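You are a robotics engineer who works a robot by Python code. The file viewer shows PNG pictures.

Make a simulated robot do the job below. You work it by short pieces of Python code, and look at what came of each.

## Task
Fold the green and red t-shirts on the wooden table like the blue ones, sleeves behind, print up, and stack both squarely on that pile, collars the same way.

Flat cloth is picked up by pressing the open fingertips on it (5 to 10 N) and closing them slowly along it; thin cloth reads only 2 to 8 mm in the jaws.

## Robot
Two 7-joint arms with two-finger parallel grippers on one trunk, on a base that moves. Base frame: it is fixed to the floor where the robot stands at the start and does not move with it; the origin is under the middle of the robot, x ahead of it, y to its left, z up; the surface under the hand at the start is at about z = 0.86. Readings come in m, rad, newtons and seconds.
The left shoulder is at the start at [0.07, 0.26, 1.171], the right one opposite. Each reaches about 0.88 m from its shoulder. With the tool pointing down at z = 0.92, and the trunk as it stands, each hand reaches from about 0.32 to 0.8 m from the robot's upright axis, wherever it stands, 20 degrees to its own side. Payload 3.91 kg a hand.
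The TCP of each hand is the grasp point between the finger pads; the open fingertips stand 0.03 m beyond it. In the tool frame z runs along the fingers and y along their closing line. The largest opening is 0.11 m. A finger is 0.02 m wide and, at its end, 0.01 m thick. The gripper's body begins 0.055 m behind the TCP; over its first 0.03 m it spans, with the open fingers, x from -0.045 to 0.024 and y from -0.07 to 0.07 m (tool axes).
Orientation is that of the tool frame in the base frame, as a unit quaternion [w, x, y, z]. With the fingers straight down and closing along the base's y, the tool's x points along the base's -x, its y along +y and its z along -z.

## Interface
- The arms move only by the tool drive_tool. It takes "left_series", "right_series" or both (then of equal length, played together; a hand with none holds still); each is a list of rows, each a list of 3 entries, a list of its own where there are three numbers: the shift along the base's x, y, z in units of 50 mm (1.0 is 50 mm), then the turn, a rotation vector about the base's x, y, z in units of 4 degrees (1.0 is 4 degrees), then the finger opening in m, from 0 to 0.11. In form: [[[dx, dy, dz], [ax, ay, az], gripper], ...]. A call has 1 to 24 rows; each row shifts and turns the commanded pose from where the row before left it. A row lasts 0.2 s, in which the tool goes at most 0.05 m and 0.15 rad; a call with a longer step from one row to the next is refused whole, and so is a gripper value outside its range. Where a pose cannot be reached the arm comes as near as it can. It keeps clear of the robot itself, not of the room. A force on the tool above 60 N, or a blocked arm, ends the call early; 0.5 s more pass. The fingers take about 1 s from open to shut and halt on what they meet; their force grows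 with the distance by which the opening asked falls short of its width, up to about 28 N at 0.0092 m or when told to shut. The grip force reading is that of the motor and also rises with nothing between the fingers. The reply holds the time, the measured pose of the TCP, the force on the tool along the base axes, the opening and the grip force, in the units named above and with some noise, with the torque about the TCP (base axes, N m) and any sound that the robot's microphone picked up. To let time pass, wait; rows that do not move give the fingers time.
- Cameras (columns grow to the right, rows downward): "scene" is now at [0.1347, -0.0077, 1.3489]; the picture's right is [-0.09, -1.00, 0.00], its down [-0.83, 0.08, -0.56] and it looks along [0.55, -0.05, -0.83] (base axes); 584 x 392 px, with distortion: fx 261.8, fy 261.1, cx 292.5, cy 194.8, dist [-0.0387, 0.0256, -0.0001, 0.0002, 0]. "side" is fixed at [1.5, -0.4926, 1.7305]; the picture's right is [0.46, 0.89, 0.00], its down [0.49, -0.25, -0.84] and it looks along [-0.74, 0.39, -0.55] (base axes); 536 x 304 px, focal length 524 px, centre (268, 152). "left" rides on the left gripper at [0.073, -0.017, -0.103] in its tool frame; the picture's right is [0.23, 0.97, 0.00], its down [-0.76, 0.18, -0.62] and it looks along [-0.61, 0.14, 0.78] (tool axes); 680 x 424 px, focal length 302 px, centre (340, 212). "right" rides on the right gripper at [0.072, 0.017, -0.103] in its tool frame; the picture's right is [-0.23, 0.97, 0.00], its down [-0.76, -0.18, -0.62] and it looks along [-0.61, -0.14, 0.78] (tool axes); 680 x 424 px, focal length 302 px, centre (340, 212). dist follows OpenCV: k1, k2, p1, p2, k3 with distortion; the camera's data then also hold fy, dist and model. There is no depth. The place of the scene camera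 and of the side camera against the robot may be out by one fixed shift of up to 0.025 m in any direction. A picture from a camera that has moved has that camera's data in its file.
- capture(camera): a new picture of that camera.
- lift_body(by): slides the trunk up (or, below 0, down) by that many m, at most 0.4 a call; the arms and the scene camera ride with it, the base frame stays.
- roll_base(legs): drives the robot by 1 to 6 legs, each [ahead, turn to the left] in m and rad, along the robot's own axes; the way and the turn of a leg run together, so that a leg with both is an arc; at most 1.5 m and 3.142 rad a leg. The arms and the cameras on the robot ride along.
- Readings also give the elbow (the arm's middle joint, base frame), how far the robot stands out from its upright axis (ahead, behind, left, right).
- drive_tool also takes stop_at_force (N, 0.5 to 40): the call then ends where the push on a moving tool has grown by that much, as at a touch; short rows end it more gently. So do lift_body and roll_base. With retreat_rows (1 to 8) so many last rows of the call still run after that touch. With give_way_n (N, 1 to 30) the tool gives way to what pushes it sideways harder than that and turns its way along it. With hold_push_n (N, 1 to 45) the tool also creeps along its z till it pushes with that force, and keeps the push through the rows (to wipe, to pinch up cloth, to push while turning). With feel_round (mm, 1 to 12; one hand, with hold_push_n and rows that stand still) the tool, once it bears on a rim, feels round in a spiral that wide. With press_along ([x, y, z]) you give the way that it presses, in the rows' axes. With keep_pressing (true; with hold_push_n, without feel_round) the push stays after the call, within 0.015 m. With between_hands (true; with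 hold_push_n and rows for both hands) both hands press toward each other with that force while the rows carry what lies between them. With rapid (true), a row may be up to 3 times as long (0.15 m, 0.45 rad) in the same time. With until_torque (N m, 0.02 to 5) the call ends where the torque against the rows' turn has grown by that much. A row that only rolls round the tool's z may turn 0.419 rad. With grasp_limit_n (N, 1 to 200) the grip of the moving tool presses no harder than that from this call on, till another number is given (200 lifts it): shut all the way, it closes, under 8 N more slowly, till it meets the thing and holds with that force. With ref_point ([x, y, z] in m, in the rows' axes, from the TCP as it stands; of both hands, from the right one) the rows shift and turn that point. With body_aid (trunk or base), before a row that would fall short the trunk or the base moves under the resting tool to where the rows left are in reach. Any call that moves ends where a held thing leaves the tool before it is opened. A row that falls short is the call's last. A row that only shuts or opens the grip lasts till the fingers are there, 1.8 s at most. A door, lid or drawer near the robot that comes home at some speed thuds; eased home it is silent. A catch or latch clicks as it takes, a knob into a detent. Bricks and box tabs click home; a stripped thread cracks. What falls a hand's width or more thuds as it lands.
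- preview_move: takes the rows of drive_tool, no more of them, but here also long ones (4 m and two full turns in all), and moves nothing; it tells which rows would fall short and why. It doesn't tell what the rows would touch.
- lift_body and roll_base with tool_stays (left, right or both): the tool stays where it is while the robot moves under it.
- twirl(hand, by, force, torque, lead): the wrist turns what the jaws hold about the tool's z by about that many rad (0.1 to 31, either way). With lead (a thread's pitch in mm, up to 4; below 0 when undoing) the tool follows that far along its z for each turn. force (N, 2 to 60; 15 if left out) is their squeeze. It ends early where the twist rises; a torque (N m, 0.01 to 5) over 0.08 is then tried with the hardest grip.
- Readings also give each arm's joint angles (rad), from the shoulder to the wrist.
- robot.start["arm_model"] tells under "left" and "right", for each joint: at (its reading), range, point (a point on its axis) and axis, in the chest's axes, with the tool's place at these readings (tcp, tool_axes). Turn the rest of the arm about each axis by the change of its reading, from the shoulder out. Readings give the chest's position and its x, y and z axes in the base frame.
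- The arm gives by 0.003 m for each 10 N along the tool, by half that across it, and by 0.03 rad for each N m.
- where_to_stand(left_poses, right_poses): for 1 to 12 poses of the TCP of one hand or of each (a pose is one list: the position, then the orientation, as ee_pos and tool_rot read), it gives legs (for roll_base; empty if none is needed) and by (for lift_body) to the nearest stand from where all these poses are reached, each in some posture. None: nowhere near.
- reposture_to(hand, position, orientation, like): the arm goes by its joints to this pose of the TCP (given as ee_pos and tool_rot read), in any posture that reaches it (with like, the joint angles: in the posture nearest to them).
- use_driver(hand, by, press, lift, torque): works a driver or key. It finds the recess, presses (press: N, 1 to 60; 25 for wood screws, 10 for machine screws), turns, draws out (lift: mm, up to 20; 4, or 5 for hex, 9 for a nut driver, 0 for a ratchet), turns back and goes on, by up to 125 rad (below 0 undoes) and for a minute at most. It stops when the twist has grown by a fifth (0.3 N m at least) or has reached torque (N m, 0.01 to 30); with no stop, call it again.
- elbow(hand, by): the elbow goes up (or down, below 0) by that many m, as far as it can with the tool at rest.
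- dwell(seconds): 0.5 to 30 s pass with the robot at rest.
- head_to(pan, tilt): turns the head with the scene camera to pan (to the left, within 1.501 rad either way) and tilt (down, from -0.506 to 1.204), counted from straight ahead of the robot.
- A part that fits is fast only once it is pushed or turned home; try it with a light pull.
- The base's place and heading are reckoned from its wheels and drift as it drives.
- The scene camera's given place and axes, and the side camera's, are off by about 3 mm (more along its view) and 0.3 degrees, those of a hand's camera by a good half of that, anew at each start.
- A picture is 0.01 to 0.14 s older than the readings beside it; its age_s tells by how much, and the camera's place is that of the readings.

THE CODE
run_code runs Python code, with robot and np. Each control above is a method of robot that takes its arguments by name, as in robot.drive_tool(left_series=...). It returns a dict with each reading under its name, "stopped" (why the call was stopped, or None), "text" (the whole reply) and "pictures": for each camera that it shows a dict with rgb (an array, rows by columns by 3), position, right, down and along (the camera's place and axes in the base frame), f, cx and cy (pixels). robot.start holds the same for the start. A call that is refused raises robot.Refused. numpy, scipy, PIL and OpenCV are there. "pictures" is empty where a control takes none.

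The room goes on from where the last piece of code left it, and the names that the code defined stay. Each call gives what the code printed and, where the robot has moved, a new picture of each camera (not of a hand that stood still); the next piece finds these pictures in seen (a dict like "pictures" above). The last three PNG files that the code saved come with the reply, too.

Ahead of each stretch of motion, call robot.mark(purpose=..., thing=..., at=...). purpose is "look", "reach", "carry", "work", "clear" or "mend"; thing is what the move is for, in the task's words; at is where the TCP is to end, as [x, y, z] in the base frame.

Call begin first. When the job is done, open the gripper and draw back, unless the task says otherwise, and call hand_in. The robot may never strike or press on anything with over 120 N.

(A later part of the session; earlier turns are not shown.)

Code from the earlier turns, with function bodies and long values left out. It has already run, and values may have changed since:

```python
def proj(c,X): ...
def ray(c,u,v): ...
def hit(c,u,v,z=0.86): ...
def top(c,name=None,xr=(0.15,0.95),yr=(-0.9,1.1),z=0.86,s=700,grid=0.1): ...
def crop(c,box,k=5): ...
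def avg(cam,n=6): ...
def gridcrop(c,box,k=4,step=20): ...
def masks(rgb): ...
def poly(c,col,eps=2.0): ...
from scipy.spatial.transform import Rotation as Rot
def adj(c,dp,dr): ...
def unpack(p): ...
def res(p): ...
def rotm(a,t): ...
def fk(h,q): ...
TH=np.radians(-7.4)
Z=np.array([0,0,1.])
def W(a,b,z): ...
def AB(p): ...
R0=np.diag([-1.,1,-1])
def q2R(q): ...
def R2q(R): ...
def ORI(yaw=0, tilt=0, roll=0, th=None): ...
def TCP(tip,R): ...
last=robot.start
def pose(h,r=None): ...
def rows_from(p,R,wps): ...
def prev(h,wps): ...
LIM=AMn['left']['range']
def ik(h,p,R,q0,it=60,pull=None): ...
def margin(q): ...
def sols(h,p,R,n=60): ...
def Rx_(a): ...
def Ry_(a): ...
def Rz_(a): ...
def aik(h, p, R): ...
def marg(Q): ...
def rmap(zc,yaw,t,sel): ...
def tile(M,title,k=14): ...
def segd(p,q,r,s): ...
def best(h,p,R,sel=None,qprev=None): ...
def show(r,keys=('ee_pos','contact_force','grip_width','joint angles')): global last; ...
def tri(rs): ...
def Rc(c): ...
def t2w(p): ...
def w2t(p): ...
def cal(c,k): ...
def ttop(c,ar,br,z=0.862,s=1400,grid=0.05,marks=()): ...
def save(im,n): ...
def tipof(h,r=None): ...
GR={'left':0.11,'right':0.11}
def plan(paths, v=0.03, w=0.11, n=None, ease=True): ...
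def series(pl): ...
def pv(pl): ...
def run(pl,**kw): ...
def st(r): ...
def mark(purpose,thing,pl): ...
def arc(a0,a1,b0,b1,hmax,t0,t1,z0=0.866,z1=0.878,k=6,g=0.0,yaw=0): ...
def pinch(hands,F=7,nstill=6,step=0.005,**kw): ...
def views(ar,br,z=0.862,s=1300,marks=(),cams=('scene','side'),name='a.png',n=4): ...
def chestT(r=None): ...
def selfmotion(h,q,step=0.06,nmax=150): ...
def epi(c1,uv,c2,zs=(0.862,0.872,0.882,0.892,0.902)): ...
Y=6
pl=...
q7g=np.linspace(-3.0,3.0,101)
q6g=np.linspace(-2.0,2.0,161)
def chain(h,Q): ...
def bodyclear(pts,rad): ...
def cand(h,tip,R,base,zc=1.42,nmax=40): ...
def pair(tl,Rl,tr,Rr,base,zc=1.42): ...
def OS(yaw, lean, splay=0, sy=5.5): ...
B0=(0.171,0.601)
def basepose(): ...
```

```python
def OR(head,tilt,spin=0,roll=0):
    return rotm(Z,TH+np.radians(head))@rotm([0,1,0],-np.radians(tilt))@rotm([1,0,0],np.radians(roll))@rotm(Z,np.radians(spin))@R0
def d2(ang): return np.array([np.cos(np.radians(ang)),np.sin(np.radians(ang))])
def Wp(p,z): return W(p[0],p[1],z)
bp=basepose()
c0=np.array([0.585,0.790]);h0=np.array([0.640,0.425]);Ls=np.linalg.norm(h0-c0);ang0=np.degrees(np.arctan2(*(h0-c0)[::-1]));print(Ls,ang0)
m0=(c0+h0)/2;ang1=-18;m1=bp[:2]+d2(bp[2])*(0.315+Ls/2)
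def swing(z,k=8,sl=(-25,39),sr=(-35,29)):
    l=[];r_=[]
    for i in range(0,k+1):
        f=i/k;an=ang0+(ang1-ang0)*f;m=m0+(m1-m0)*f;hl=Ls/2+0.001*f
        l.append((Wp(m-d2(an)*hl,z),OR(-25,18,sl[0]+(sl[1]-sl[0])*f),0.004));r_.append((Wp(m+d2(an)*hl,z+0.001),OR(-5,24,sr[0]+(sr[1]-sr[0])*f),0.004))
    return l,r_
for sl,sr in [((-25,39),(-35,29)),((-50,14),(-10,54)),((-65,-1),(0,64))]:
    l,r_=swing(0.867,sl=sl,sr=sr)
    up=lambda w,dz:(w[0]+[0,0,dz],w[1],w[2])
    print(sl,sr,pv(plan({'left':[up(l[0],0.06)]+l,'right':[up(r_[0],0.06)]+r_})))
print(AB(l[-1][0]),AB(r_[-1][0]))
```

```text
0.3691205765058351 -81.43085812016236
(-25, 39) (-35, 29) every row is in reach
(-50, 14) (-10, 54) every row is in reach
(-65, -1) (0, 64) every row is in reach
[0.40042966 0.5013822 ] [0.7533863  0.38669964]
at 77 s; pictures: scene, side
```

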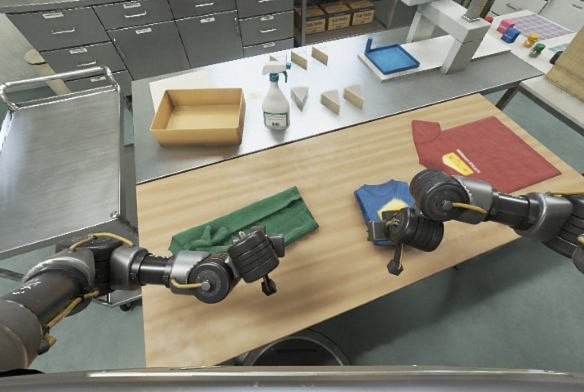

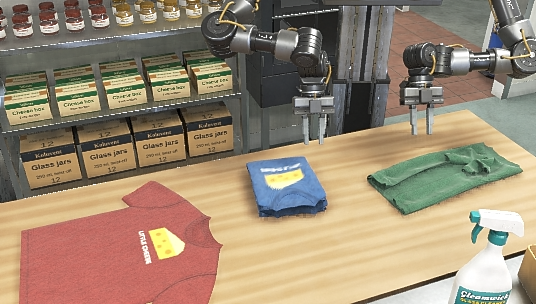

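```python
l,r_=swing(0.867,k=18,sl=(-65,-1),sr=(-45,19))
l=[(a,b,0.0) for a,b,c in l];r_=[(a,b,0.0) for a,b,c in r_]
pl=plan({'left':[up(l[0],0.06),up(l[0],0.008)],'right':[up(r_[0],0.06),up(r_[0],0.008)]},v=0.035,w=0.13);print(pv(pl))
mark('reach','green t-shirt, both ends',pl)
r=run(pl)
def slide(paths,F=4,nstill=4,**kw):
    s={}
    for h,w_ in paths.items():
        t=[(TCP(a,b),b,c) for a,b,c in w_]
        s[h+'_series']=[[[0,0,0],[0,0,0],GR[h]]]*nstill+rows_from(t[0][0],t[0][1],t[1:])
    r=robot.drive_tool(**s,hold_push_n=F,press_along=[0,0,-1],**kw)
    for h,w_ in paths.items(): GR[h]=w_[-1][2]
    return st(r)
robot.mark(purpose='work',thing='green t-shirt, swing round on the table',at=TCP(*l[-1][:2]).tolist())
r=slide({'left':l[:7],'right':r_[:7]})
views((0.3,0.85),(0.2,0.9),s=1050)
crop(avg('side'),(320,110,536,260),5).save('b.png')
```

```text
every row is in reach
stopped None t 80.8 zc 1.4202
  left tip ab [0.5847 0.7896] z 0.8752 F [0.8, -0.2, -0.7] w 0.0 21.9 q [-0.06, -0.1, 0.13, 1.94, 1.16, -1.56, -2.55]
  right tip ab [0.6393 0.4243] z 0.8765 F [0.1, -0.1, -0.1] w 0.0 21.8 q [0.82, 0.09, -1.26, 1.19, -0.85, -0.96, 2.58]
stopped stopped in row 10 (right hand): the arm was blocked; the commanded pose is now the measured one t 83.4 zc 1.4202
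  left tip ab [0.5211 0.7266] z 0.8655 F [0.3, 0.0, 2.3] w 0.0 21.7 q [-0.18, -0.18, -0.09, 2.02, 1.36, -1.39, -2.28]
  right tip ab [0.6837 0.3955] z 0.8673 F [-0.1, 0.1, 1.1] w 0.0 22.7 q [0.93, 0.04, -1.38, 0.94, -0.76, -0.74, 2.23]
  | the left upper arm leant on something, up to 50 N
at 84 s; hardest press of base, trunk or arm so far: 47 N; pictures: scene, right, left, side, a.png, b.png
```

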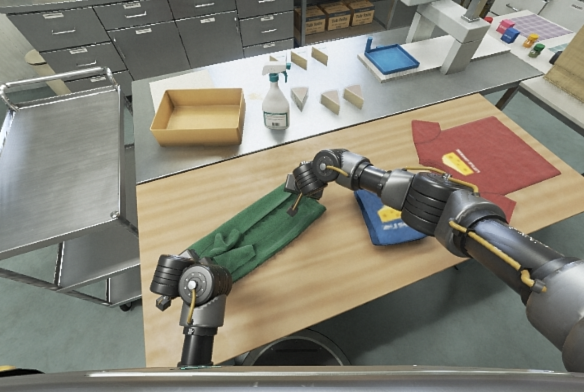

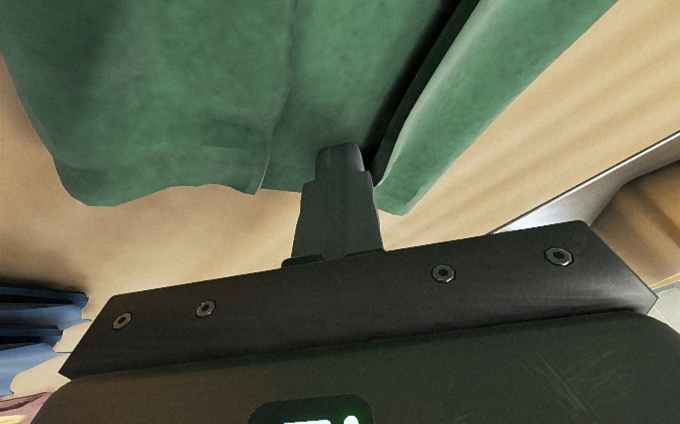

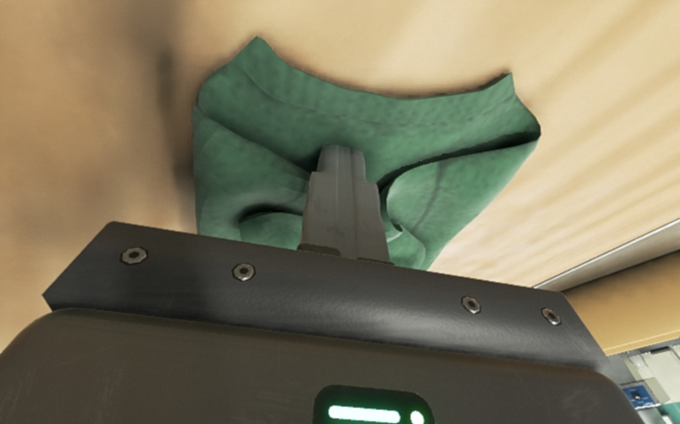

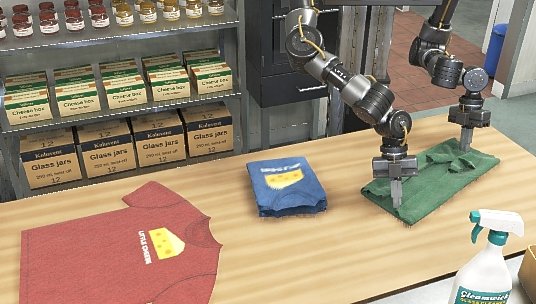

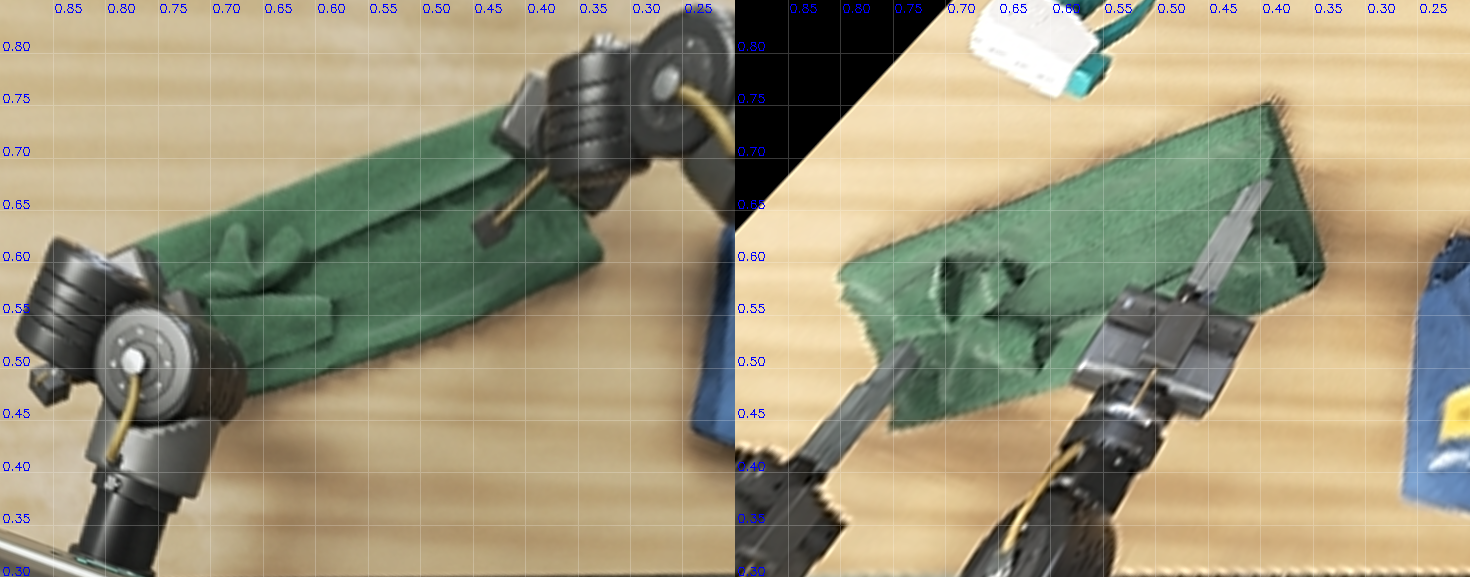

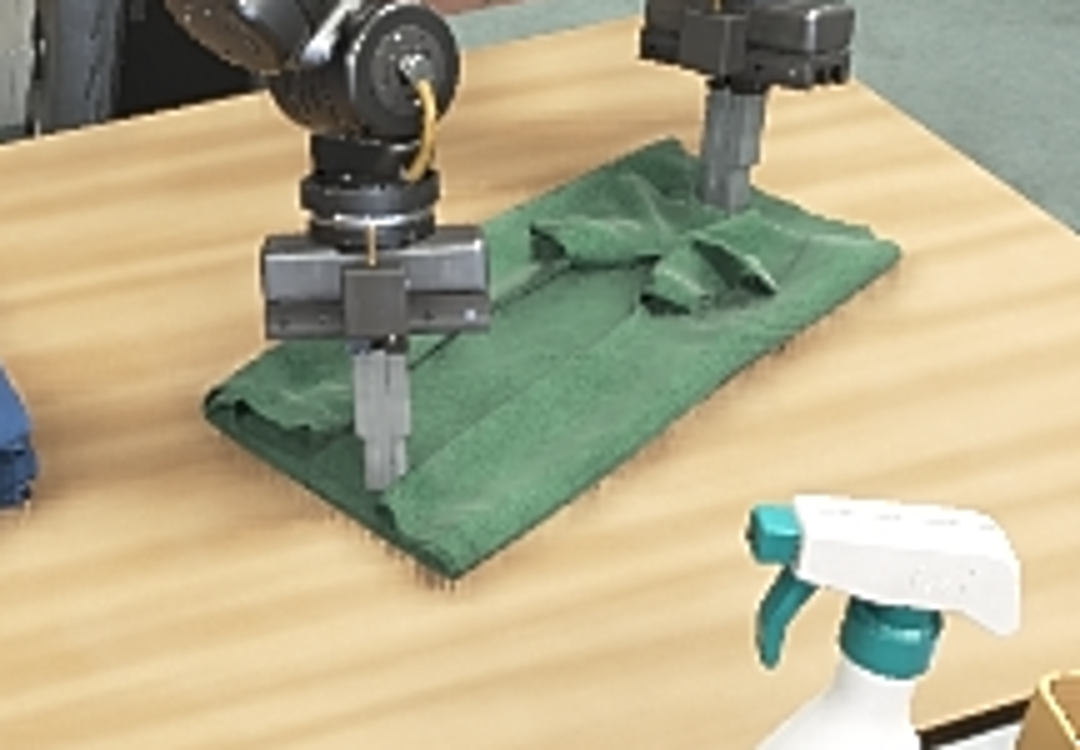

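```python
print(r['text'])
cp,cR=chestT();print('elbow in chest frame',cR.T@(np.array(last['left_elbow'])-cp))
crop(avg('side'),(280,0,536,150),5).save('a.png')
S_=selfmotion('left',last['left_joint angles'])
for q in S_[::4]: print(q.round(2),(fk('left',q)[2][3]).round(3),marg(q).round(2))
```

```text
clock: 83.4
left_ee_pos: [0.6022, 0.6584, 0.8939]
left_tool_rot: [0.159, 0.631, 0.759, 0.024]
left_contact_force: [0.3, 0.0, 2.3]
left_ft_torque: [0.05, 0.06, -0.01]
left_grip_width: 0.0
left_gripper_force: 21.7
left_joint angles: [-0.176, -0.183, -0.089, 2.019, 1.356, -1.388, -2.278]
left_elbow: [0.296, 0.742, 1.049]
right_ee_pos: [0.717, 0.3068, 0.8947]
right_tool_rot: [0.207, 0.33, 0.921, 0.027]
right_contact_force: [-0.1, 0.1, 1.1]
right_ft_torque: [0.01, 0.05, 0.0]
right_grip_width: 0.0
right_gripper_force: 22.7
right_joint angles: [0.932, 0.038, -1.384, 0.944, -0.764, -0.737, 2.231]
right_elbow: [0.407, 0.202, 1.199]
left joints allow a turn about the tool's z of: [4.189, 0.0]
right joints allow a turn about the tool's z of: [2.269, -6.109]
the left upper arm leant on something, up to 50 N
trunk travel left (down, up): [-0.93, 0.01]
robot x, y, heading: [0.183, 0.5905, -0.468]
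stands out: [0.63, 0.28, 0.33, 0.32]
chest position: [0.1792, 0.5903, 1.4202]
chest axes: [[0.893, -0.4501, 0.0003], [0.4501, 0.893, -0.0003], [-0.0001, 0.0004, 1.0]]
head pan, tilt: [-0.002, 1.0]
hardest press of base, trunk or arm so far: 47 N
stops so far: 1
stopped in row 10 (right hand): the arm was blocked; the commanded pose is now the measured one
elbow in chest frame [ 0.03591087  0.18815114 -0.371151  ]
[-0.09 -0.39  0.17  2.01  1.42 -1.31 -2.66] [ 0.069  0.12  -0.353] 0.01
[-0.13 -0.29  0.03  2.01  1.43 -1.35 -2.51] [ 0.052  0.154 -0.364] 0.03
[-0.17 -0.2  -0.07  2.02  1.38 -1.38 -2.33] [ 0.038  0.183 -0.37 ] 0.09
[-0.2  -0.14 -0.13  2.03  1.27 -1.4  -2.14] [ 0.026  0.203 -0.373] 0.2
[-0.23 -0.11 -0.15  2.04  1.12 -1.41 -1.96] [ 0.014  0.215 -0.373] 0.29
[-0.26 -0.09 -0.14  2.05  0.95 -1.42 -1.79] [ 0.004  0.223 -0.372] 0.32
[-0.28 -0.07 -0.13  2.05  0.78 -1.42 -1.62] [-0.005  0.229 -0.371] 0.33
[-0.3  -0.06 -0.1   2.06  0.6  -1.42 -1.47] [-0.012  0.233 -0.37 ] 0.34
[-0.32 -0.06 -0.06  2.07  0.42 -1.42 -1.32] [-0.018  0.235 -0.368] 0.34
[-0.33 -0.06 -0.02  2.07  0.23 -1.42 -1.17] [-0.022  0.237 -0.368] 0.34
[-0.33 -0.06  0.02  2.07  0.05 -1.42 -1.02] [-0.023  0.239 -0.367] 0.34
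[-0.33 -0.06  0.07  2.07 -0.13 -1.42 -0.87] [-0.023  0.241 -0.368] 0.34
[-0.32 -0.05  0.11  2.07 -0.32 -1.42 -0.72] [-0.02   0.243 -0.368] 0.35
[-0.31 -0.05  0.15  2.06 -0.5  -1.42 -0.57] [-0.016  0.245 -0.369] 0.35
[-0.29 -0.04  0.19  2.06 -0.68 -1.42 -0.42] [-0.01   0.249 -0.371] 0.36
[-0.27 -0.03  0.21  2.05 -0.86 -1.42 -0.26] [-0.003  0.254 -0.373] 0.37
[-0.25 -0.01  0.23  2.04 -1.03 -1.41 -0.1 ] [ 0.006  0.262 -0.374] 0.39
[-0.22  0.02  0.22  2.03 -1.19 -1.41  0.08] [ 0.016  0.273 -0.376] 0.28
[-0.19  0.06  0.19  2.02 -1.32 -1.39  0.26] [ 0.027  0.289 -0.376] 0.14
[-0.17  0.13  0.12  2.01 -1.42 -1.37  0.45] [ 0.037  0.314 -0.374] 0.05
[-0.14  0.24 -0.    2.01 -1.44 -1.33  0.62] [ 0.049  0.349 -0.368] 0.03
[-0.1   0.35 -0.14  2.02 -1.4  -1.29  0.76] [ 0.063  0.385 -0.358] 0.06
[-0.05  0.46 -0.3   2.02 -1.35 -1.25  0.88] [ 0.081  0.419 -0.344] 0.12
[ 0.01  0.56 -0.46  2.02 -1.28 -1.21  0.99] [ 0.102  0.448 -0.328] 0.19
[ 0.1   0.64 -0.63  2.03 -1.21 -1.18  1.08] [ 0.126  0.472 -0.31 ] 0.26
[ 0.2   0.71 -0.8   2.03 -1.14 -1.15  1.16] [ 0.15   0.489 -0.292] 0.33
[ 0.31  0.76 -0.98  2.04 -1.07 -1.12  1.24] [ 0.175  0.502 -0.273] 0.4
[ 0.43  0.79 -1.16  2.04 -1.   -1.1   1.3 ] [ 0.199  0.51  -0.255] 0.46
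[ 0.55  0.81 -1.35  2.05 -0.94 -1.07  1.37] [ 0.223  0.514 -0.237] 0.47
[ 0.67  0.81 -1.53  2.05 -0.87 -1.06  1.43] [ 0.247  0.514 -0.22 ] 0.46
[ 0.8   0.8  -1.71  2.05 -0.8  -1.04  1.49] [ 0.271  0.511 -0.202] 0.46
[ 0.92  0.77 -1.89  2.06 -0.73 -1.02  1.56] [ 0.295  0.504 -0.184] 0.46
[ 1.03  0.73 -2.07  2.06 -0.66 -1.    1.62] [ 0.32   0.492 -0.166] 0.45
[ 1.14  0.67 -2.24  2.06 -0.57 -0.99  1.69] [ 0.345  0.475 -0.147] 0.32
[ 1.23  0.59 -2.41  2.06 -0.48 -0.97  1.77] [ 0.37   0.453 -0.129] 0.15
at 84 s; hardest press of base, trunk or arm so far: 47 N; pictures: a.png
```

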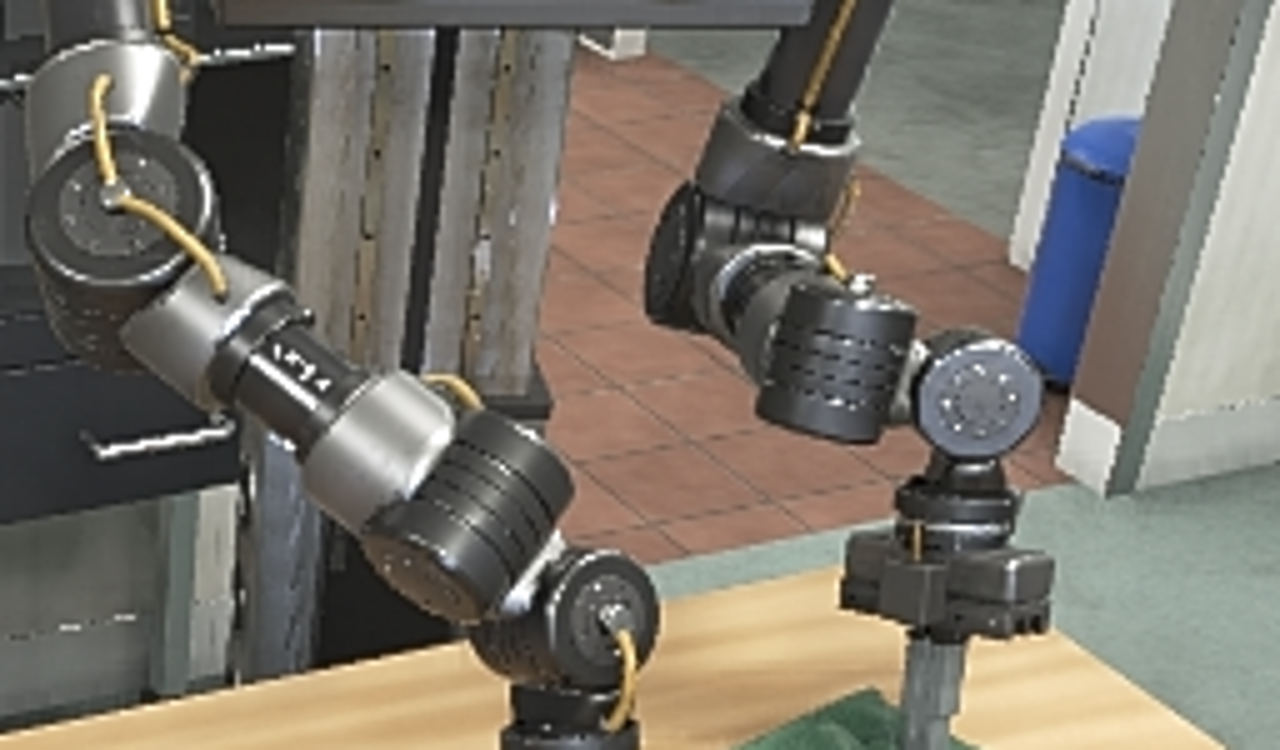

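```python
tl,Rl=tipof('left');cl=AB(tl)
pl=plan({'left':[(tl+W(0.005,0.012,0.03),Rl,0.0),(tl+W(0.01,0.03,0.075),OR(-25,22,-43),0.0)]},v=0.025);t=pv(pl);print(t)
assert t.startswith('every')
mark('mend','left arm off the chest',pl)
r=run(pl)
cp,cR=chestT();R=OR(-25,22,-50);p=TCP(tl+[0,0,0.065],R)
q,e=ik('left',cR.T@(p-cp),cR.T@R,[0.55,0.81,-1.35,2.05,-0.7,-1.2,1.1]);print(q.round(2),e,marg(q))
assert e<1e-3
robot.mark(purpose='mend',thing='left elbow out',at=p.tolist())
r=st(robot.reposture_to(hand='left',position=p.tolist(),orientation=R2q(R),like=q.tolist()))
```

```text
every row is in reach
stopped None t 85.5 zc 1.421
  left tip ab [0.5315 0.7577] z 0.9401 F [0.8, -0.6, -1.0] w 0.0 21.4 q [-0.18, 0.4, -0.52, 2.29, 1.17, -1.63, -1.37]
  right tip ab [0.684  0.3953] z 0.8672 F [0.3, 0.2, 1.0] w 0.0 22.5 q [0.93, 0.04, -1.39, 0.94, -0.76, -0.74, 2.23]
[ 0.64  0.78 -1.28  2.26 -1.47 -1.11  1.85] 0.0001567788925835887 0.0
stopped None t 89.7 zc 1.4213
  left tip ab [0.521  0.7268] z 0.9300 F [1.1, -0.5, -1.1] w 0.0 21.5 q [0.78, 0.8, -1.49, 2.26, -1.32, -1.11, 1.86]
  right tip ab [0.6836 0.3953] z 0.8670 F [0.3, -0.1, 2.3] w 0.0 21.6 q [0.93, 0.04, -1.39, 0.94, -0.76, -0.74, 2.23]
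at 90 s; hardest press of base, trunk or arm so far: 47 N; pictures: scene, left, side
```

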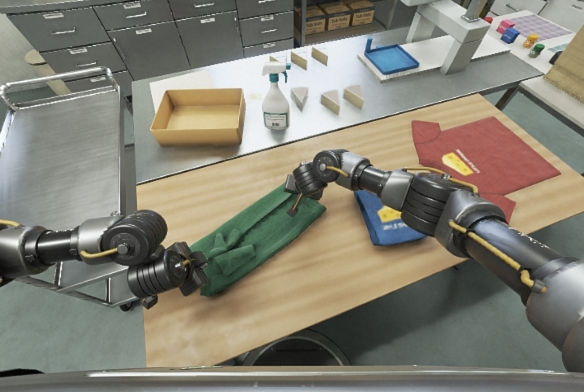

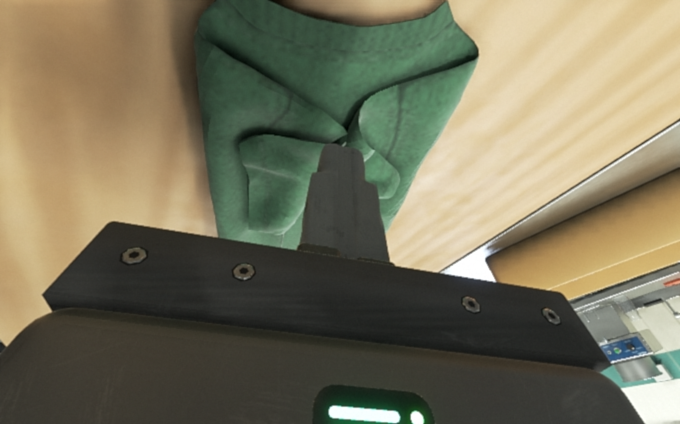

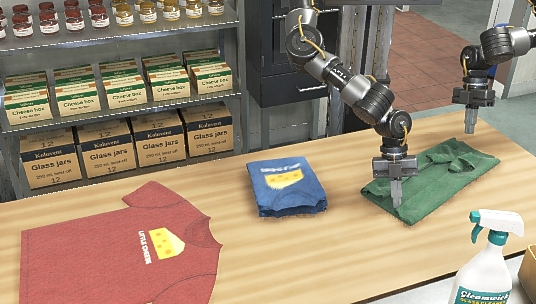

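```python
def emu(pl,verbose=True,every=3):
    cp,cR=chestT();out={}
    for h,w_ in pl.items():
        q=np.array(last[h+'_joint angles']);qs=[];worst=0
        for p,R,g in w_:
            q,e=ik(h,cR.T@(p-cp),cR.T@R,q,30);qs.append(q);worst=max(worst,e)
        qs=np.array(qs);out[h]=qs
        if verbose: print(' emu',h,'err %.4f'%worst,'min j2 %.2f'%qs[:,1].min(),'min margin %.2f (j%d)'%(marg(qs).min(),np.minimum(qs-LIM[:,0],LIM[:,1]-qs).min(0).argmin()+1),'body %.3f'%bodyclear(*chain(h,qs)).min(),'end',qs[-1].round(2))
    if len(out)==2 and verbose:
        a,ra=chain('left',out['left']);b,rb=chain('right',out['right'])
        print(' emu arm-arm %.3f'%(np.linalg.norm(a[:,:,None]-b[:,None],axis=-1)-ra[:,None]-rb[None]).min())
    return out
cl=np.array([0.521,0.7268]);ch=AB(tipof('right')[0]);Ls2=np.linalg.norm(ch-cl);an0=np.degrees(np.arctan2(*(ch-cl)[::-1]));mm0=(cl+ch)/2;print(Ls2,an0)
l=[];r_=[];k=13
for i in range(k+1):
    f=i/k;an=an0+(ang1-an0)*f;m=mm0+(m1-mm0)*f;hl=Ls2/2+0.0005*f;da=an-an0
    l.append((Wp(m-d2(an)*hl,0.8655),OR(-25,22,-55+da),0.0));r_.append((Wp(m+d2(an)*hl,0.8665),OR(-5,24,-24.7+da),0.0))
pl0=plan({'left':[up(l[0],0.008)]},v=0.025)
full={'left':pl0['left']+[(TCP(a,b),b,c) for a,b,c in l],'right':[(TCP(*r_[0][:2]),r_[0][1],0)]*len(pl0['left'])+[(TCP(a,b),b,c) for a,b,c in r_]}
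print(pv(full));emu(full)
print(Rot.from_matrix(r_[0][1]@pose('right')[1].T).as_rotvec())
```

```text
0.3691848861290487 -63.87306796964868
every row is in reach
 emu left err 0.0002 min j2 0.12 min margin 0.19 (j5) body 0.068 end [ 0.25  0.12 -1.1   1.8  -1.08 -1.62  1.93]
 emu right err 0.0002 min j2 -0.28 min margin 0.12 (j2) body 0.040 end [ 0.98 -0.28 -0.97  0.16 -0.46 -0.58  0.65]
 emu arm-arm 0.144
[-0.01463339  0.00685005  0.03984233]
at 90 s; hardest press of base, trunk or arm so far: 47 N; pictures: scene, side
```

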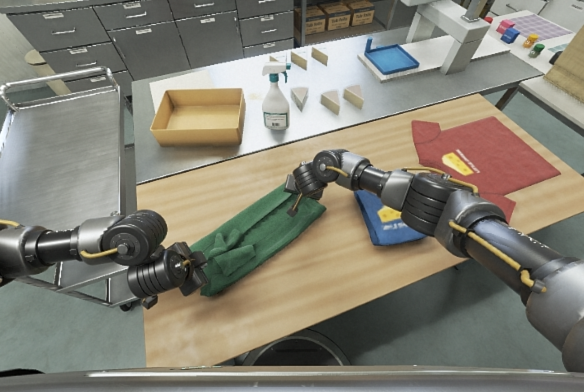

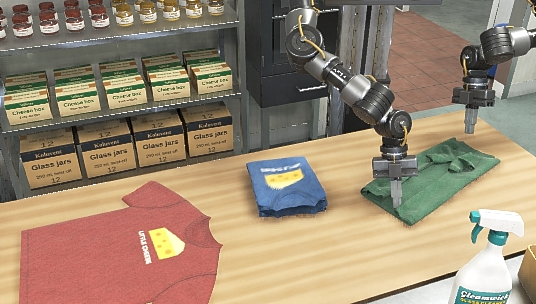

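```python
def uaclear(h,Q):
    Q=np.atleast_2d(Q);G3=Ry_(-Q[:,0])@Rx_(Q[:,1]);f=np.array([0.09,0.11,0.13,0.15,0.18,0.22,0.27])
    pts=np.array([0.07,0.26,0])+G3[:,None,:,2]*(-f)[None,:,None]
    lo=np.array([-.15,-.188,-.14]);hi=np.array([.145,.188,.2])
    return (np.linalg.norm(np.maximum(np.maximum(lo-pts,pts-hi),0),axis=-1)-0.047).min(-1)
print([uaclear('left',np.array([a,b,0,0,0,0,0.])).round(4) for a,b in [(-0.176,-0.183),(0.22,-0.16),(0.49,-0.16),(0.84,-0.19),(0.98,-0.28)]])
_bc=bodyclear
def emu(pl,verbose=True,q0=None):
    cp,cR=chestT();out={}
    for h,w_ in pl.items():
        q=np.array(last[h+'_joint angles']);qs=[];worst=0
        for p,R,g in w_:
            q,e=ik(h,cR.T@(p-cp),cR.T@R,q,30);qs.append(q);worst=max(worst,e)
        qs=np.array(qs);out[h]=qs;pts,rad=chain(h,qs)
        if verbose: print(' emu',h,'err %.4f'%worst,'min j2 %.2f'%qs[:,1].min(),'margin %.2f (j%d)'%(marg(qs).min(),np.minimum(qs-LIM[:,0],LIM[:,1]-qs).min(0).argmin()+1),'ua %.3f'%uaclear(h,qs).min(),'body %.3f'%bodyclear(pts[:,2:],rad[2:]).min(),'low %.3f'%((pts[:,:8,2]-rad[:8]).min()+cp[2]),'end',qs[-1].round(2))
    if len(out)==2 and verbose:
        a,ra=chain('left',out['left']);b,rb=chain('right',out['right'])
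        print(' emu arm-arm %.3f'%(np.linalg.norm(a[:,:,None]-b[:,None],axis=-1)-ra[:,None]-rb[None]).min())
    return out
l=[];r_=[];k=13
for i in range(k+1):
    f=i/k;an=an0+(ang1-an0)*f;m=mm0+(m1-mm0)*f;hl=Ls2/2+0.0005*f;da=an-an0
    tl_=22+8*f;tr_=24+12*f
    l.append((Wp(m-d2(an)*hl,0.8605+0.0115*np.sin(np.radians(tl_))),OR(-25-35*f,tl_,-55+da+35*f),0.0));r_.append((Wp(m+d2(an)*hl,0.8612+0.0115*np.sin(np.radians(tr_))),OR(-5+25*f,tr_,-27+da-25*f),0.0))
pl0=plan({'left':[up(l[0],0.008)]},v=0.025)
full={'left':pl0['left']+[(TCP(a,b),b,c) for a,b,c in [up(l[0],0.003),l[0]]+l],'right':[(TCP(*r_[0][:2]),r_[0][1],0)]*(len(pl0['left'])+2)+[(TCP(a,b),b,c) for a,b,c in r_]}
print(len(full['left']),pv(full));emu(full)
```

```text
[array([-0.002]), array([0.0013]), array([0.0003]), array([0.0045]), array([-0.0035])]
19 every row is in reach
 emu left err 0.0002 min j2 0.39 margin 0.31 (j4) ua 0.059 body 0.067 low 0.960 end [ 0.31  0.39 -1.43  1.94  0.03 -1.21  1.22]
 emu right err 0.0000 min j2 -0.00 margin 0.40 (j2) ua 0.025 body 0.210 low 0.951 end [ 1.04 -0.   -1.72  0.66 -0.42 -0.14  1.52]
 emu arm-arm 0.227
at 90 s; hardest press of base, trunk or arm so far: 47 N; pictures: scene, side
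```

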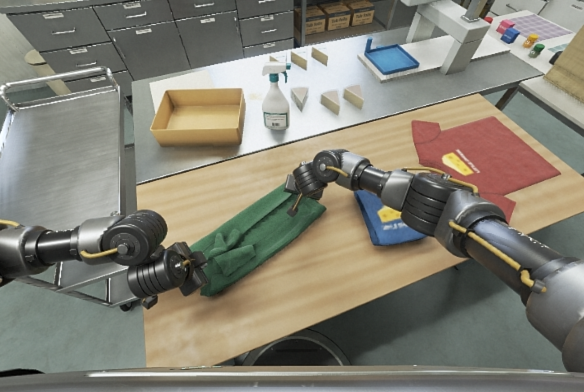

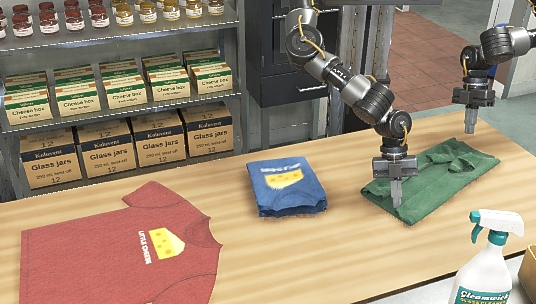

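```python
mark('reach','green t-shirt, collar end',pl0)
r=run(pl0)
robot.mark(purpose='work',thing='green t-shirt, swing round on the table',at=TCP(*l[-1][:2]).tolist())
r=slide({'left':l,'right':r_},F=4,nstill=4)
views((0.28,0.85),(0.15,0.75),s=1150)
crop(avg('side'),(300,100,500,260),5).save('b.png')
```

```text
stopped None t 90.7 zc 1.4212
  left tip ab [0.5213 0.7274] z 0.8731 F [1.0, -0.5, -0.8] w 0.0 22.2 q [0.57, 0.86, -1.45, 2.09, -0.72, -1.12, 1.11]
  right tip ab [0.6835 0.3954] z 0.8670 F [0.2, 0.0, 2.0] w 0.0 21.7 q [0.93, 0.04, -1.39, 0.94, -0.76, -0.74, 2.23]
stopped None t 94.7 zc 1.4212
  left tip ab [0.4006 0.5011] z 0.8670 F [1.9, 0.7, 5.4] w 0.0 21.9 q [0.27, 0.39, -1.4, 1.95, 0.04, -1.21, 1.17]
  right tip ab [0.7528 0.3863] z 0.8680 F [-0.9, 0.3, 2.7] w 0.0 22.0 q [1.02, 0.0, -1.68, 0.65, -0.43, -0.16, 1.48]
at 95 s; hardest press of base, trunk or arm so far: 47 N; pictures: scene, right, left, side, a.png, b.png
```

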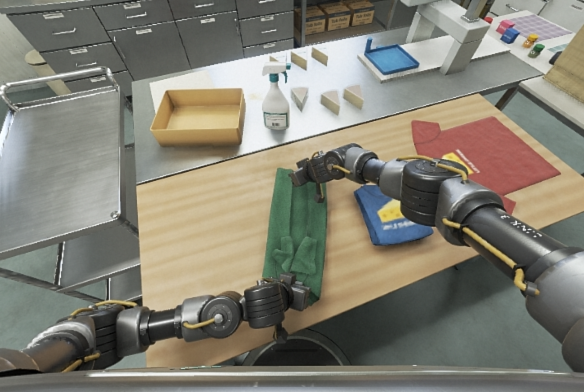

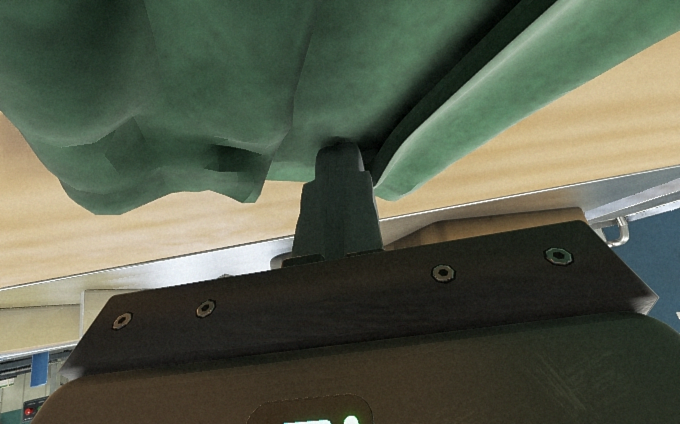

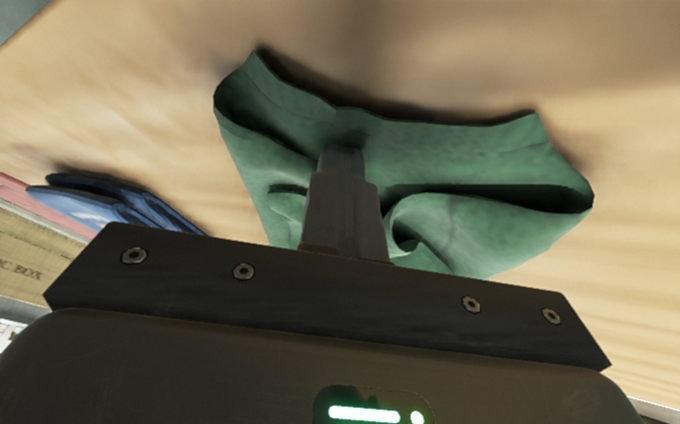

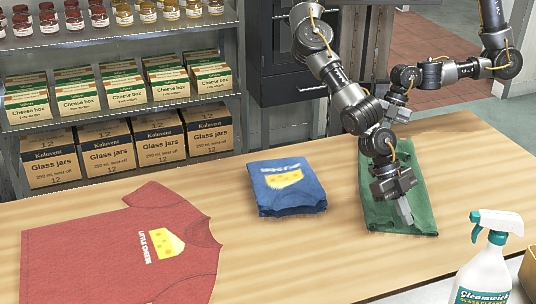

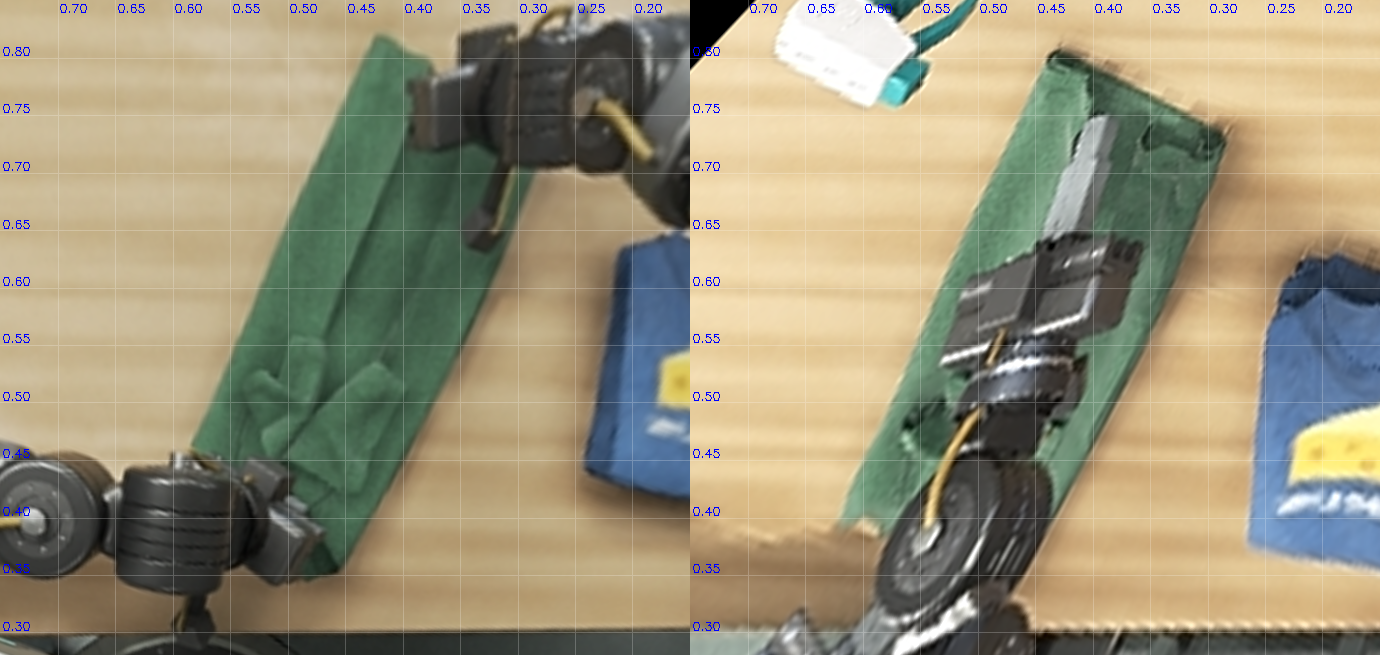

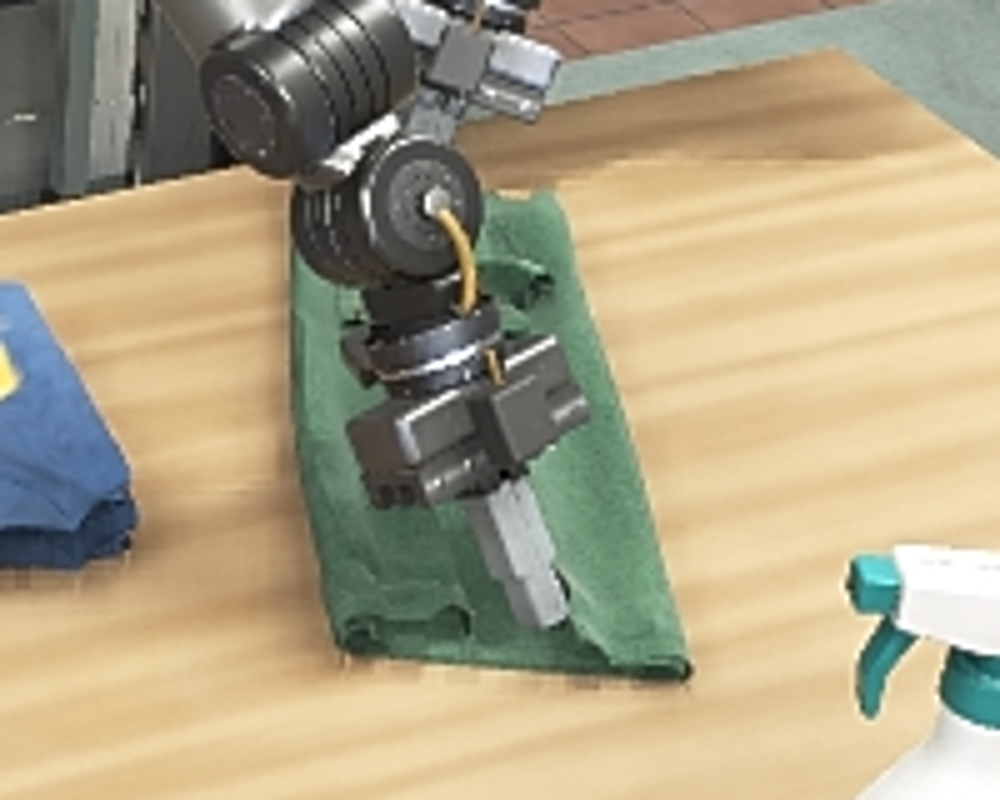

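```python
pl=plan({'left':[(W(0.40,0.505,0.895),OR(-58,31,20),0.01),(W(0.405,0.55,0.915),OR(-52,36,8),0.028),(W(0.405,0.585,0.915),OR(-48,39,2),0.03),(W(0.405,0.585,0.905),OR(-47,40),0.03)],
         'right':[(W(0.735,0.385,0.905),OR(18,36,-5),0.0),(W(0.56,0.39,0.95),OR(10,38),0.02),(W(0.40,0.435,0.935),OR(5,40),0.03),(W(0.352,0.462,0.905),OR(3,40),0.03)]},v=0.035)
t=pv(pl);print(len(pl['left']),t);emu(pl)
```

```text
15 left hand would fall short: row 8 (row 8: joint 3, 5 at its end (1 is at the shoulder); short by 0.01 m and 0.035 rad; another posture of the arm reaches the last pose; with body_aid the robot looks for a place from which the rows are in reach)
 emu left err 0.0267 min j2 0.01 margin 0.00 (j3) ua 0.026 body 0.027 low 0.977 end [ 1.12  0.01 -2.57  2.17 -0.66 -1.6   2.91]
 emu right err 0.0019 min j2 0.02 margin 0.00 (j3) ua 0.027 body -0.001 low 0.973 end [ 1.07  0.02 -2.57  2.14 -0.15 -1.66  2.45]
 emu arm-arm 0.039
at 95 s; hardest press of base, trunk or arm so far: 47 N; pictures: scene, side
```

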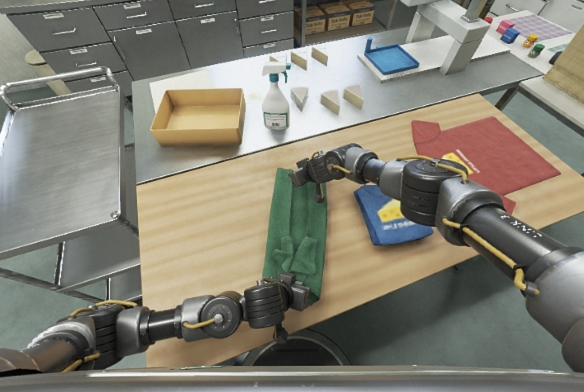

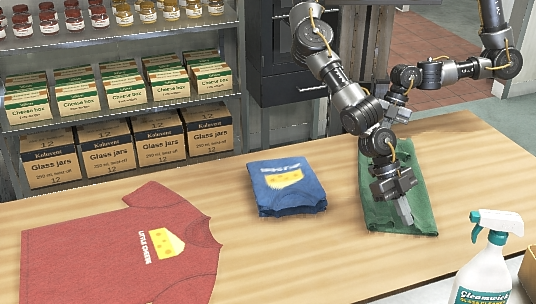

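```python
bp=basepose();off=d2(bp[2])*0.12
pl=plan({'left':[(W(0.405,0.505,0.897),OR(-58,31,20),0.01),(W(0.45,0.53,0.922),OR(-52,34,8),0.028),(W(0.405+off[0],0.585+off[1],0.922),OR(-47,38),0.03)],
         'right':[(W(0.735,0.385,0.905),OR(18,36,-5),0.0),(W(0.60,0.39,0.935),OR(10,37),0.02),(W(0.352+off[0],0.462+off[1],0.922),OR(3,38),0.03)]},v=0.035)
t=pv(pl);print(len(pl['left']),t);emu(pl)
if t.startswith('every'):
    mark('reach','green t-shirt, shoulders',pl)
    r=run(pl)
    robot.mark(purpose='reach',thing='green t-shirt, shoulders',at=TCP(W(0.405,0.585,0.922),OR(-47,38)).tolist())
    r=st(robot.roll_base(legs=[[-0.12,0]]));print(basepose())
    save(np.hstack([ttop(cal(avg(k,3),k),(0.30,0.55),(0.42,0.64),z=0.866,s=2200,grid=0.02) for k in ['left','right','side']]),'b.png')
    views((0.28,0.85),(0.15,0.75),s=1150)
```

```text
11 every row is in reach
 emu left err 0.0002 min j2 0.40 margin 0.39 (j4) ua 0.060 body 0.069 low 0.978 end [ 0.49  0.59 -1.43  2.05  0.01 -1.17  1.05]
 emu right err 0.0001 min j2 0.08 margin 0.48 (j4) ua 0.032 body 0.125 low 0.974 end [ 0.94  0.42 -1.98  2.04 -0.15 -1.31  1.8 ]
 emu arm-arm 0.033
stopped None t 98.3 zc 1.4204
  left tip ab [0.5191 0.5458] z 0.9191 F [1.7, -1.0, -1.7] w 0.0304 0.0 q [0.5, 0.59, -1.43, 2.05, -0.02, -1.16, 1.08]
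  right tip ab [0.4661 0.4239] z 0.9211 F [0.3, -0.1, 0.0] w 0.0301 0.1 q [0.93, 0.42, -1.97, 2.04, -0.16, -1.31, 1.79]
stopped None t 100.2 zc 1.4204
  left tip ab [0.4092 0.584 ] z 0.9193 F [2.0, -1.2, -1.7] w 0.0304 0.0 q [0.5, 0.59, -1.44, 2.05, 0.0, -1.17, 1.06]
  right tip ab [0.3568 0.462 ] z 0.9208 F [0.3, -0.1, -0.3] w 0.0301 0.0 q [0.93, 0.42, -1.97, 2.04, -0.16, -1.31, 1.79]
[-4.80836039e-03  6.42633091e-01 -1.93571290e+01]
at 100 s; hardest press of base, trunk or arm so far: 47 N; pictures: scene, right, left, side, b.png, a.png
```

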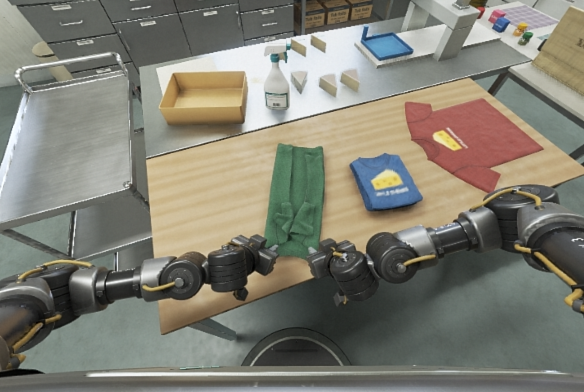

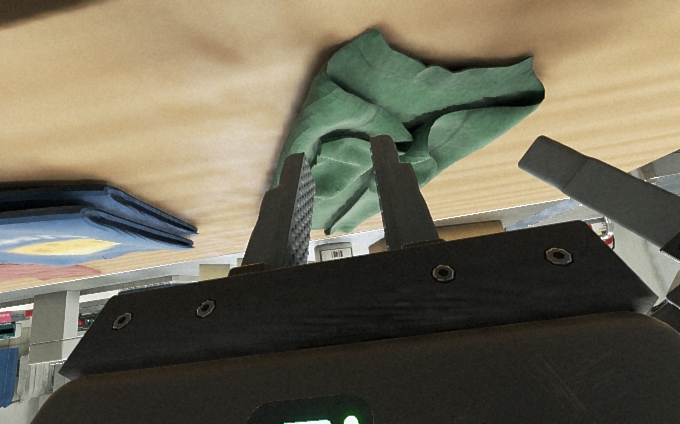

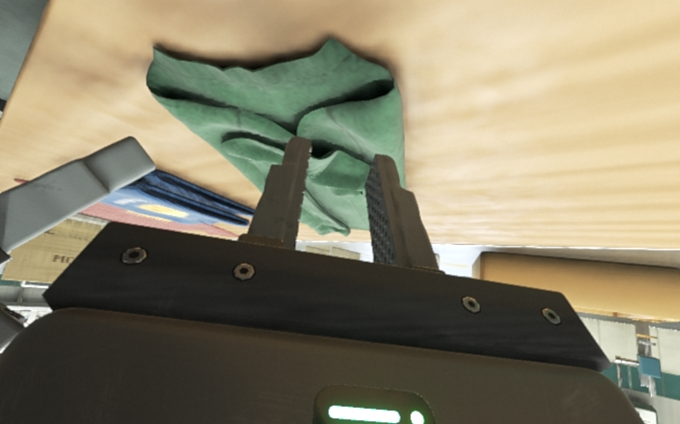

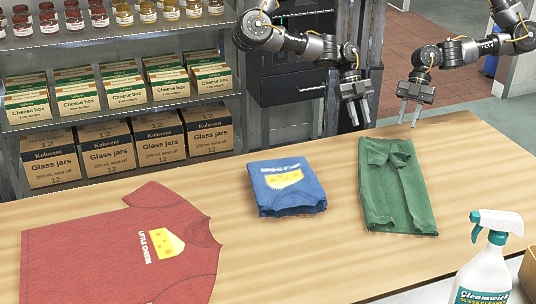

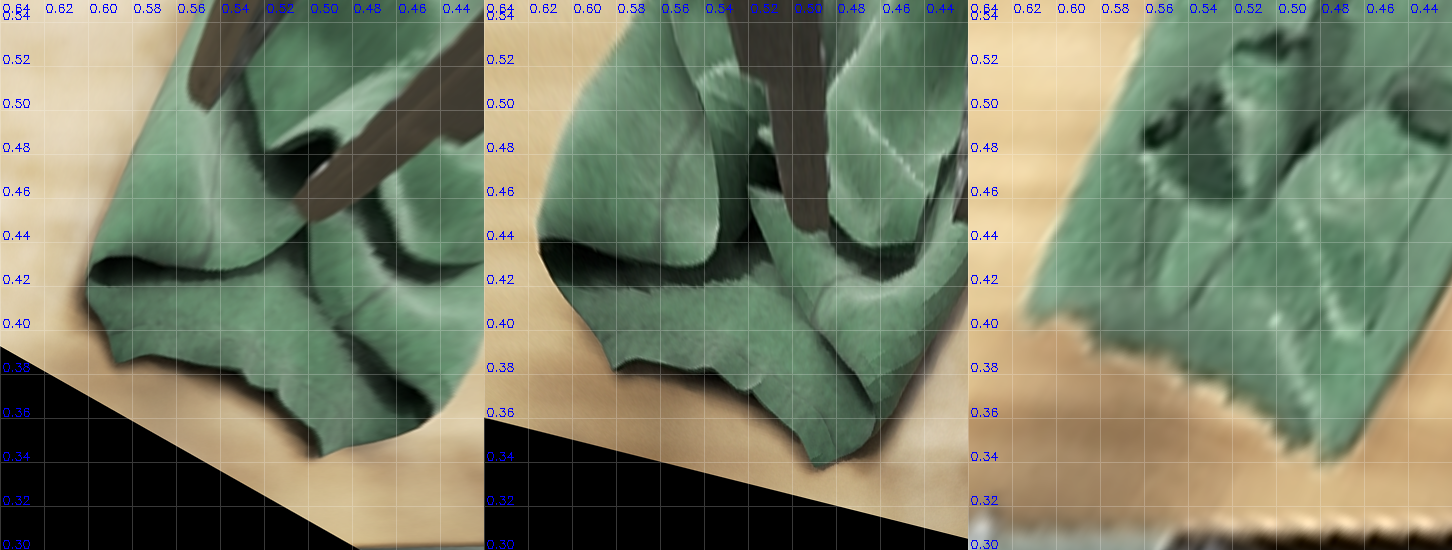

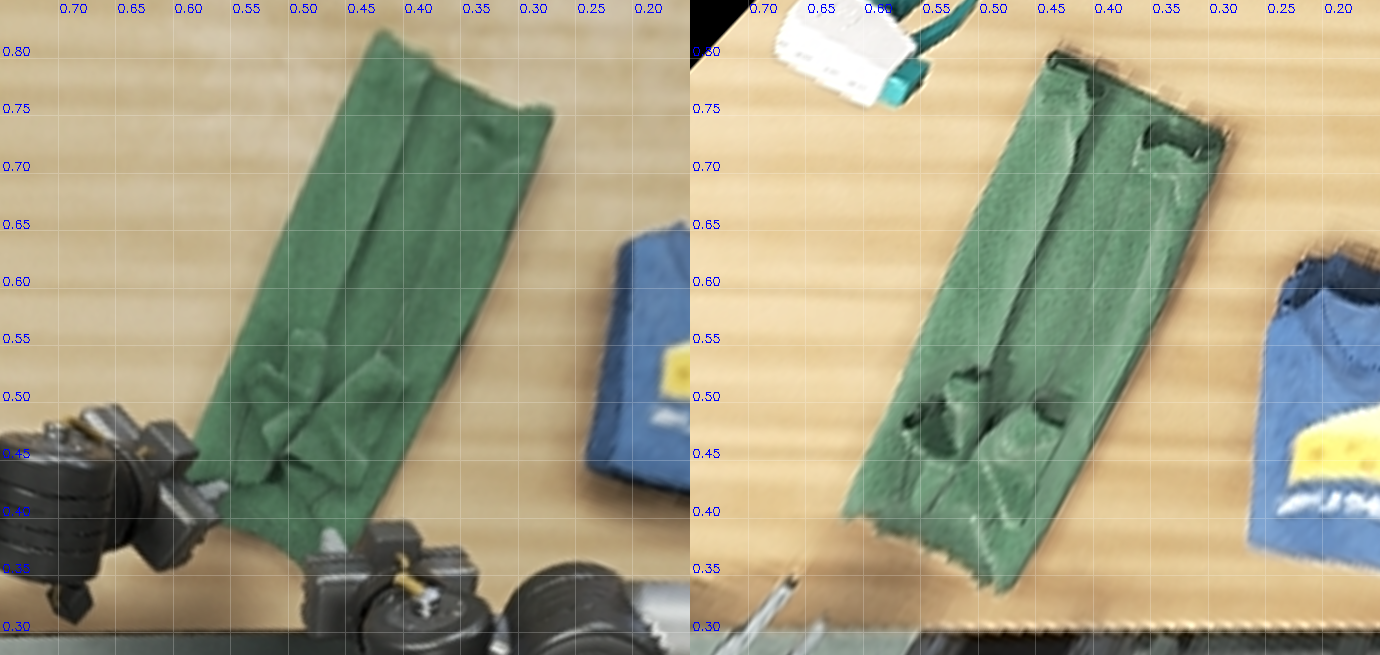

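```python
cr=avg('right');cl_=avg('left')
save(np.vstack([gridcrop(cr,(290,10,570,130),4),gridcrop(cl_,(130,10,410,130),4)]),'a.png')
for nm,a,b in [('colR',(376,28.5),(155,43.5)),('colL',(533,56),(331,37.5)),('shL',(544,93),(393,82)),('shR',(328,66),(147,80))]:
    X,e=tri([ray(cr,*a),ray(cl_,*b)]);print(nm,AB(X).round(4),X[2].round(4),round(e,4))
```

```text
colR [0.3434 0.4908] 0.861 0.0003
colL [0.3871 0.5853] 0.863 0.0002
shL [0.4178 0.6043] 0.8723 0.0008
shR [0.3518 0.4641] 0.8698 0.0004
at 100 s; hardest press of base, trunk or arm so far: 47 N; pictures: a.png
```

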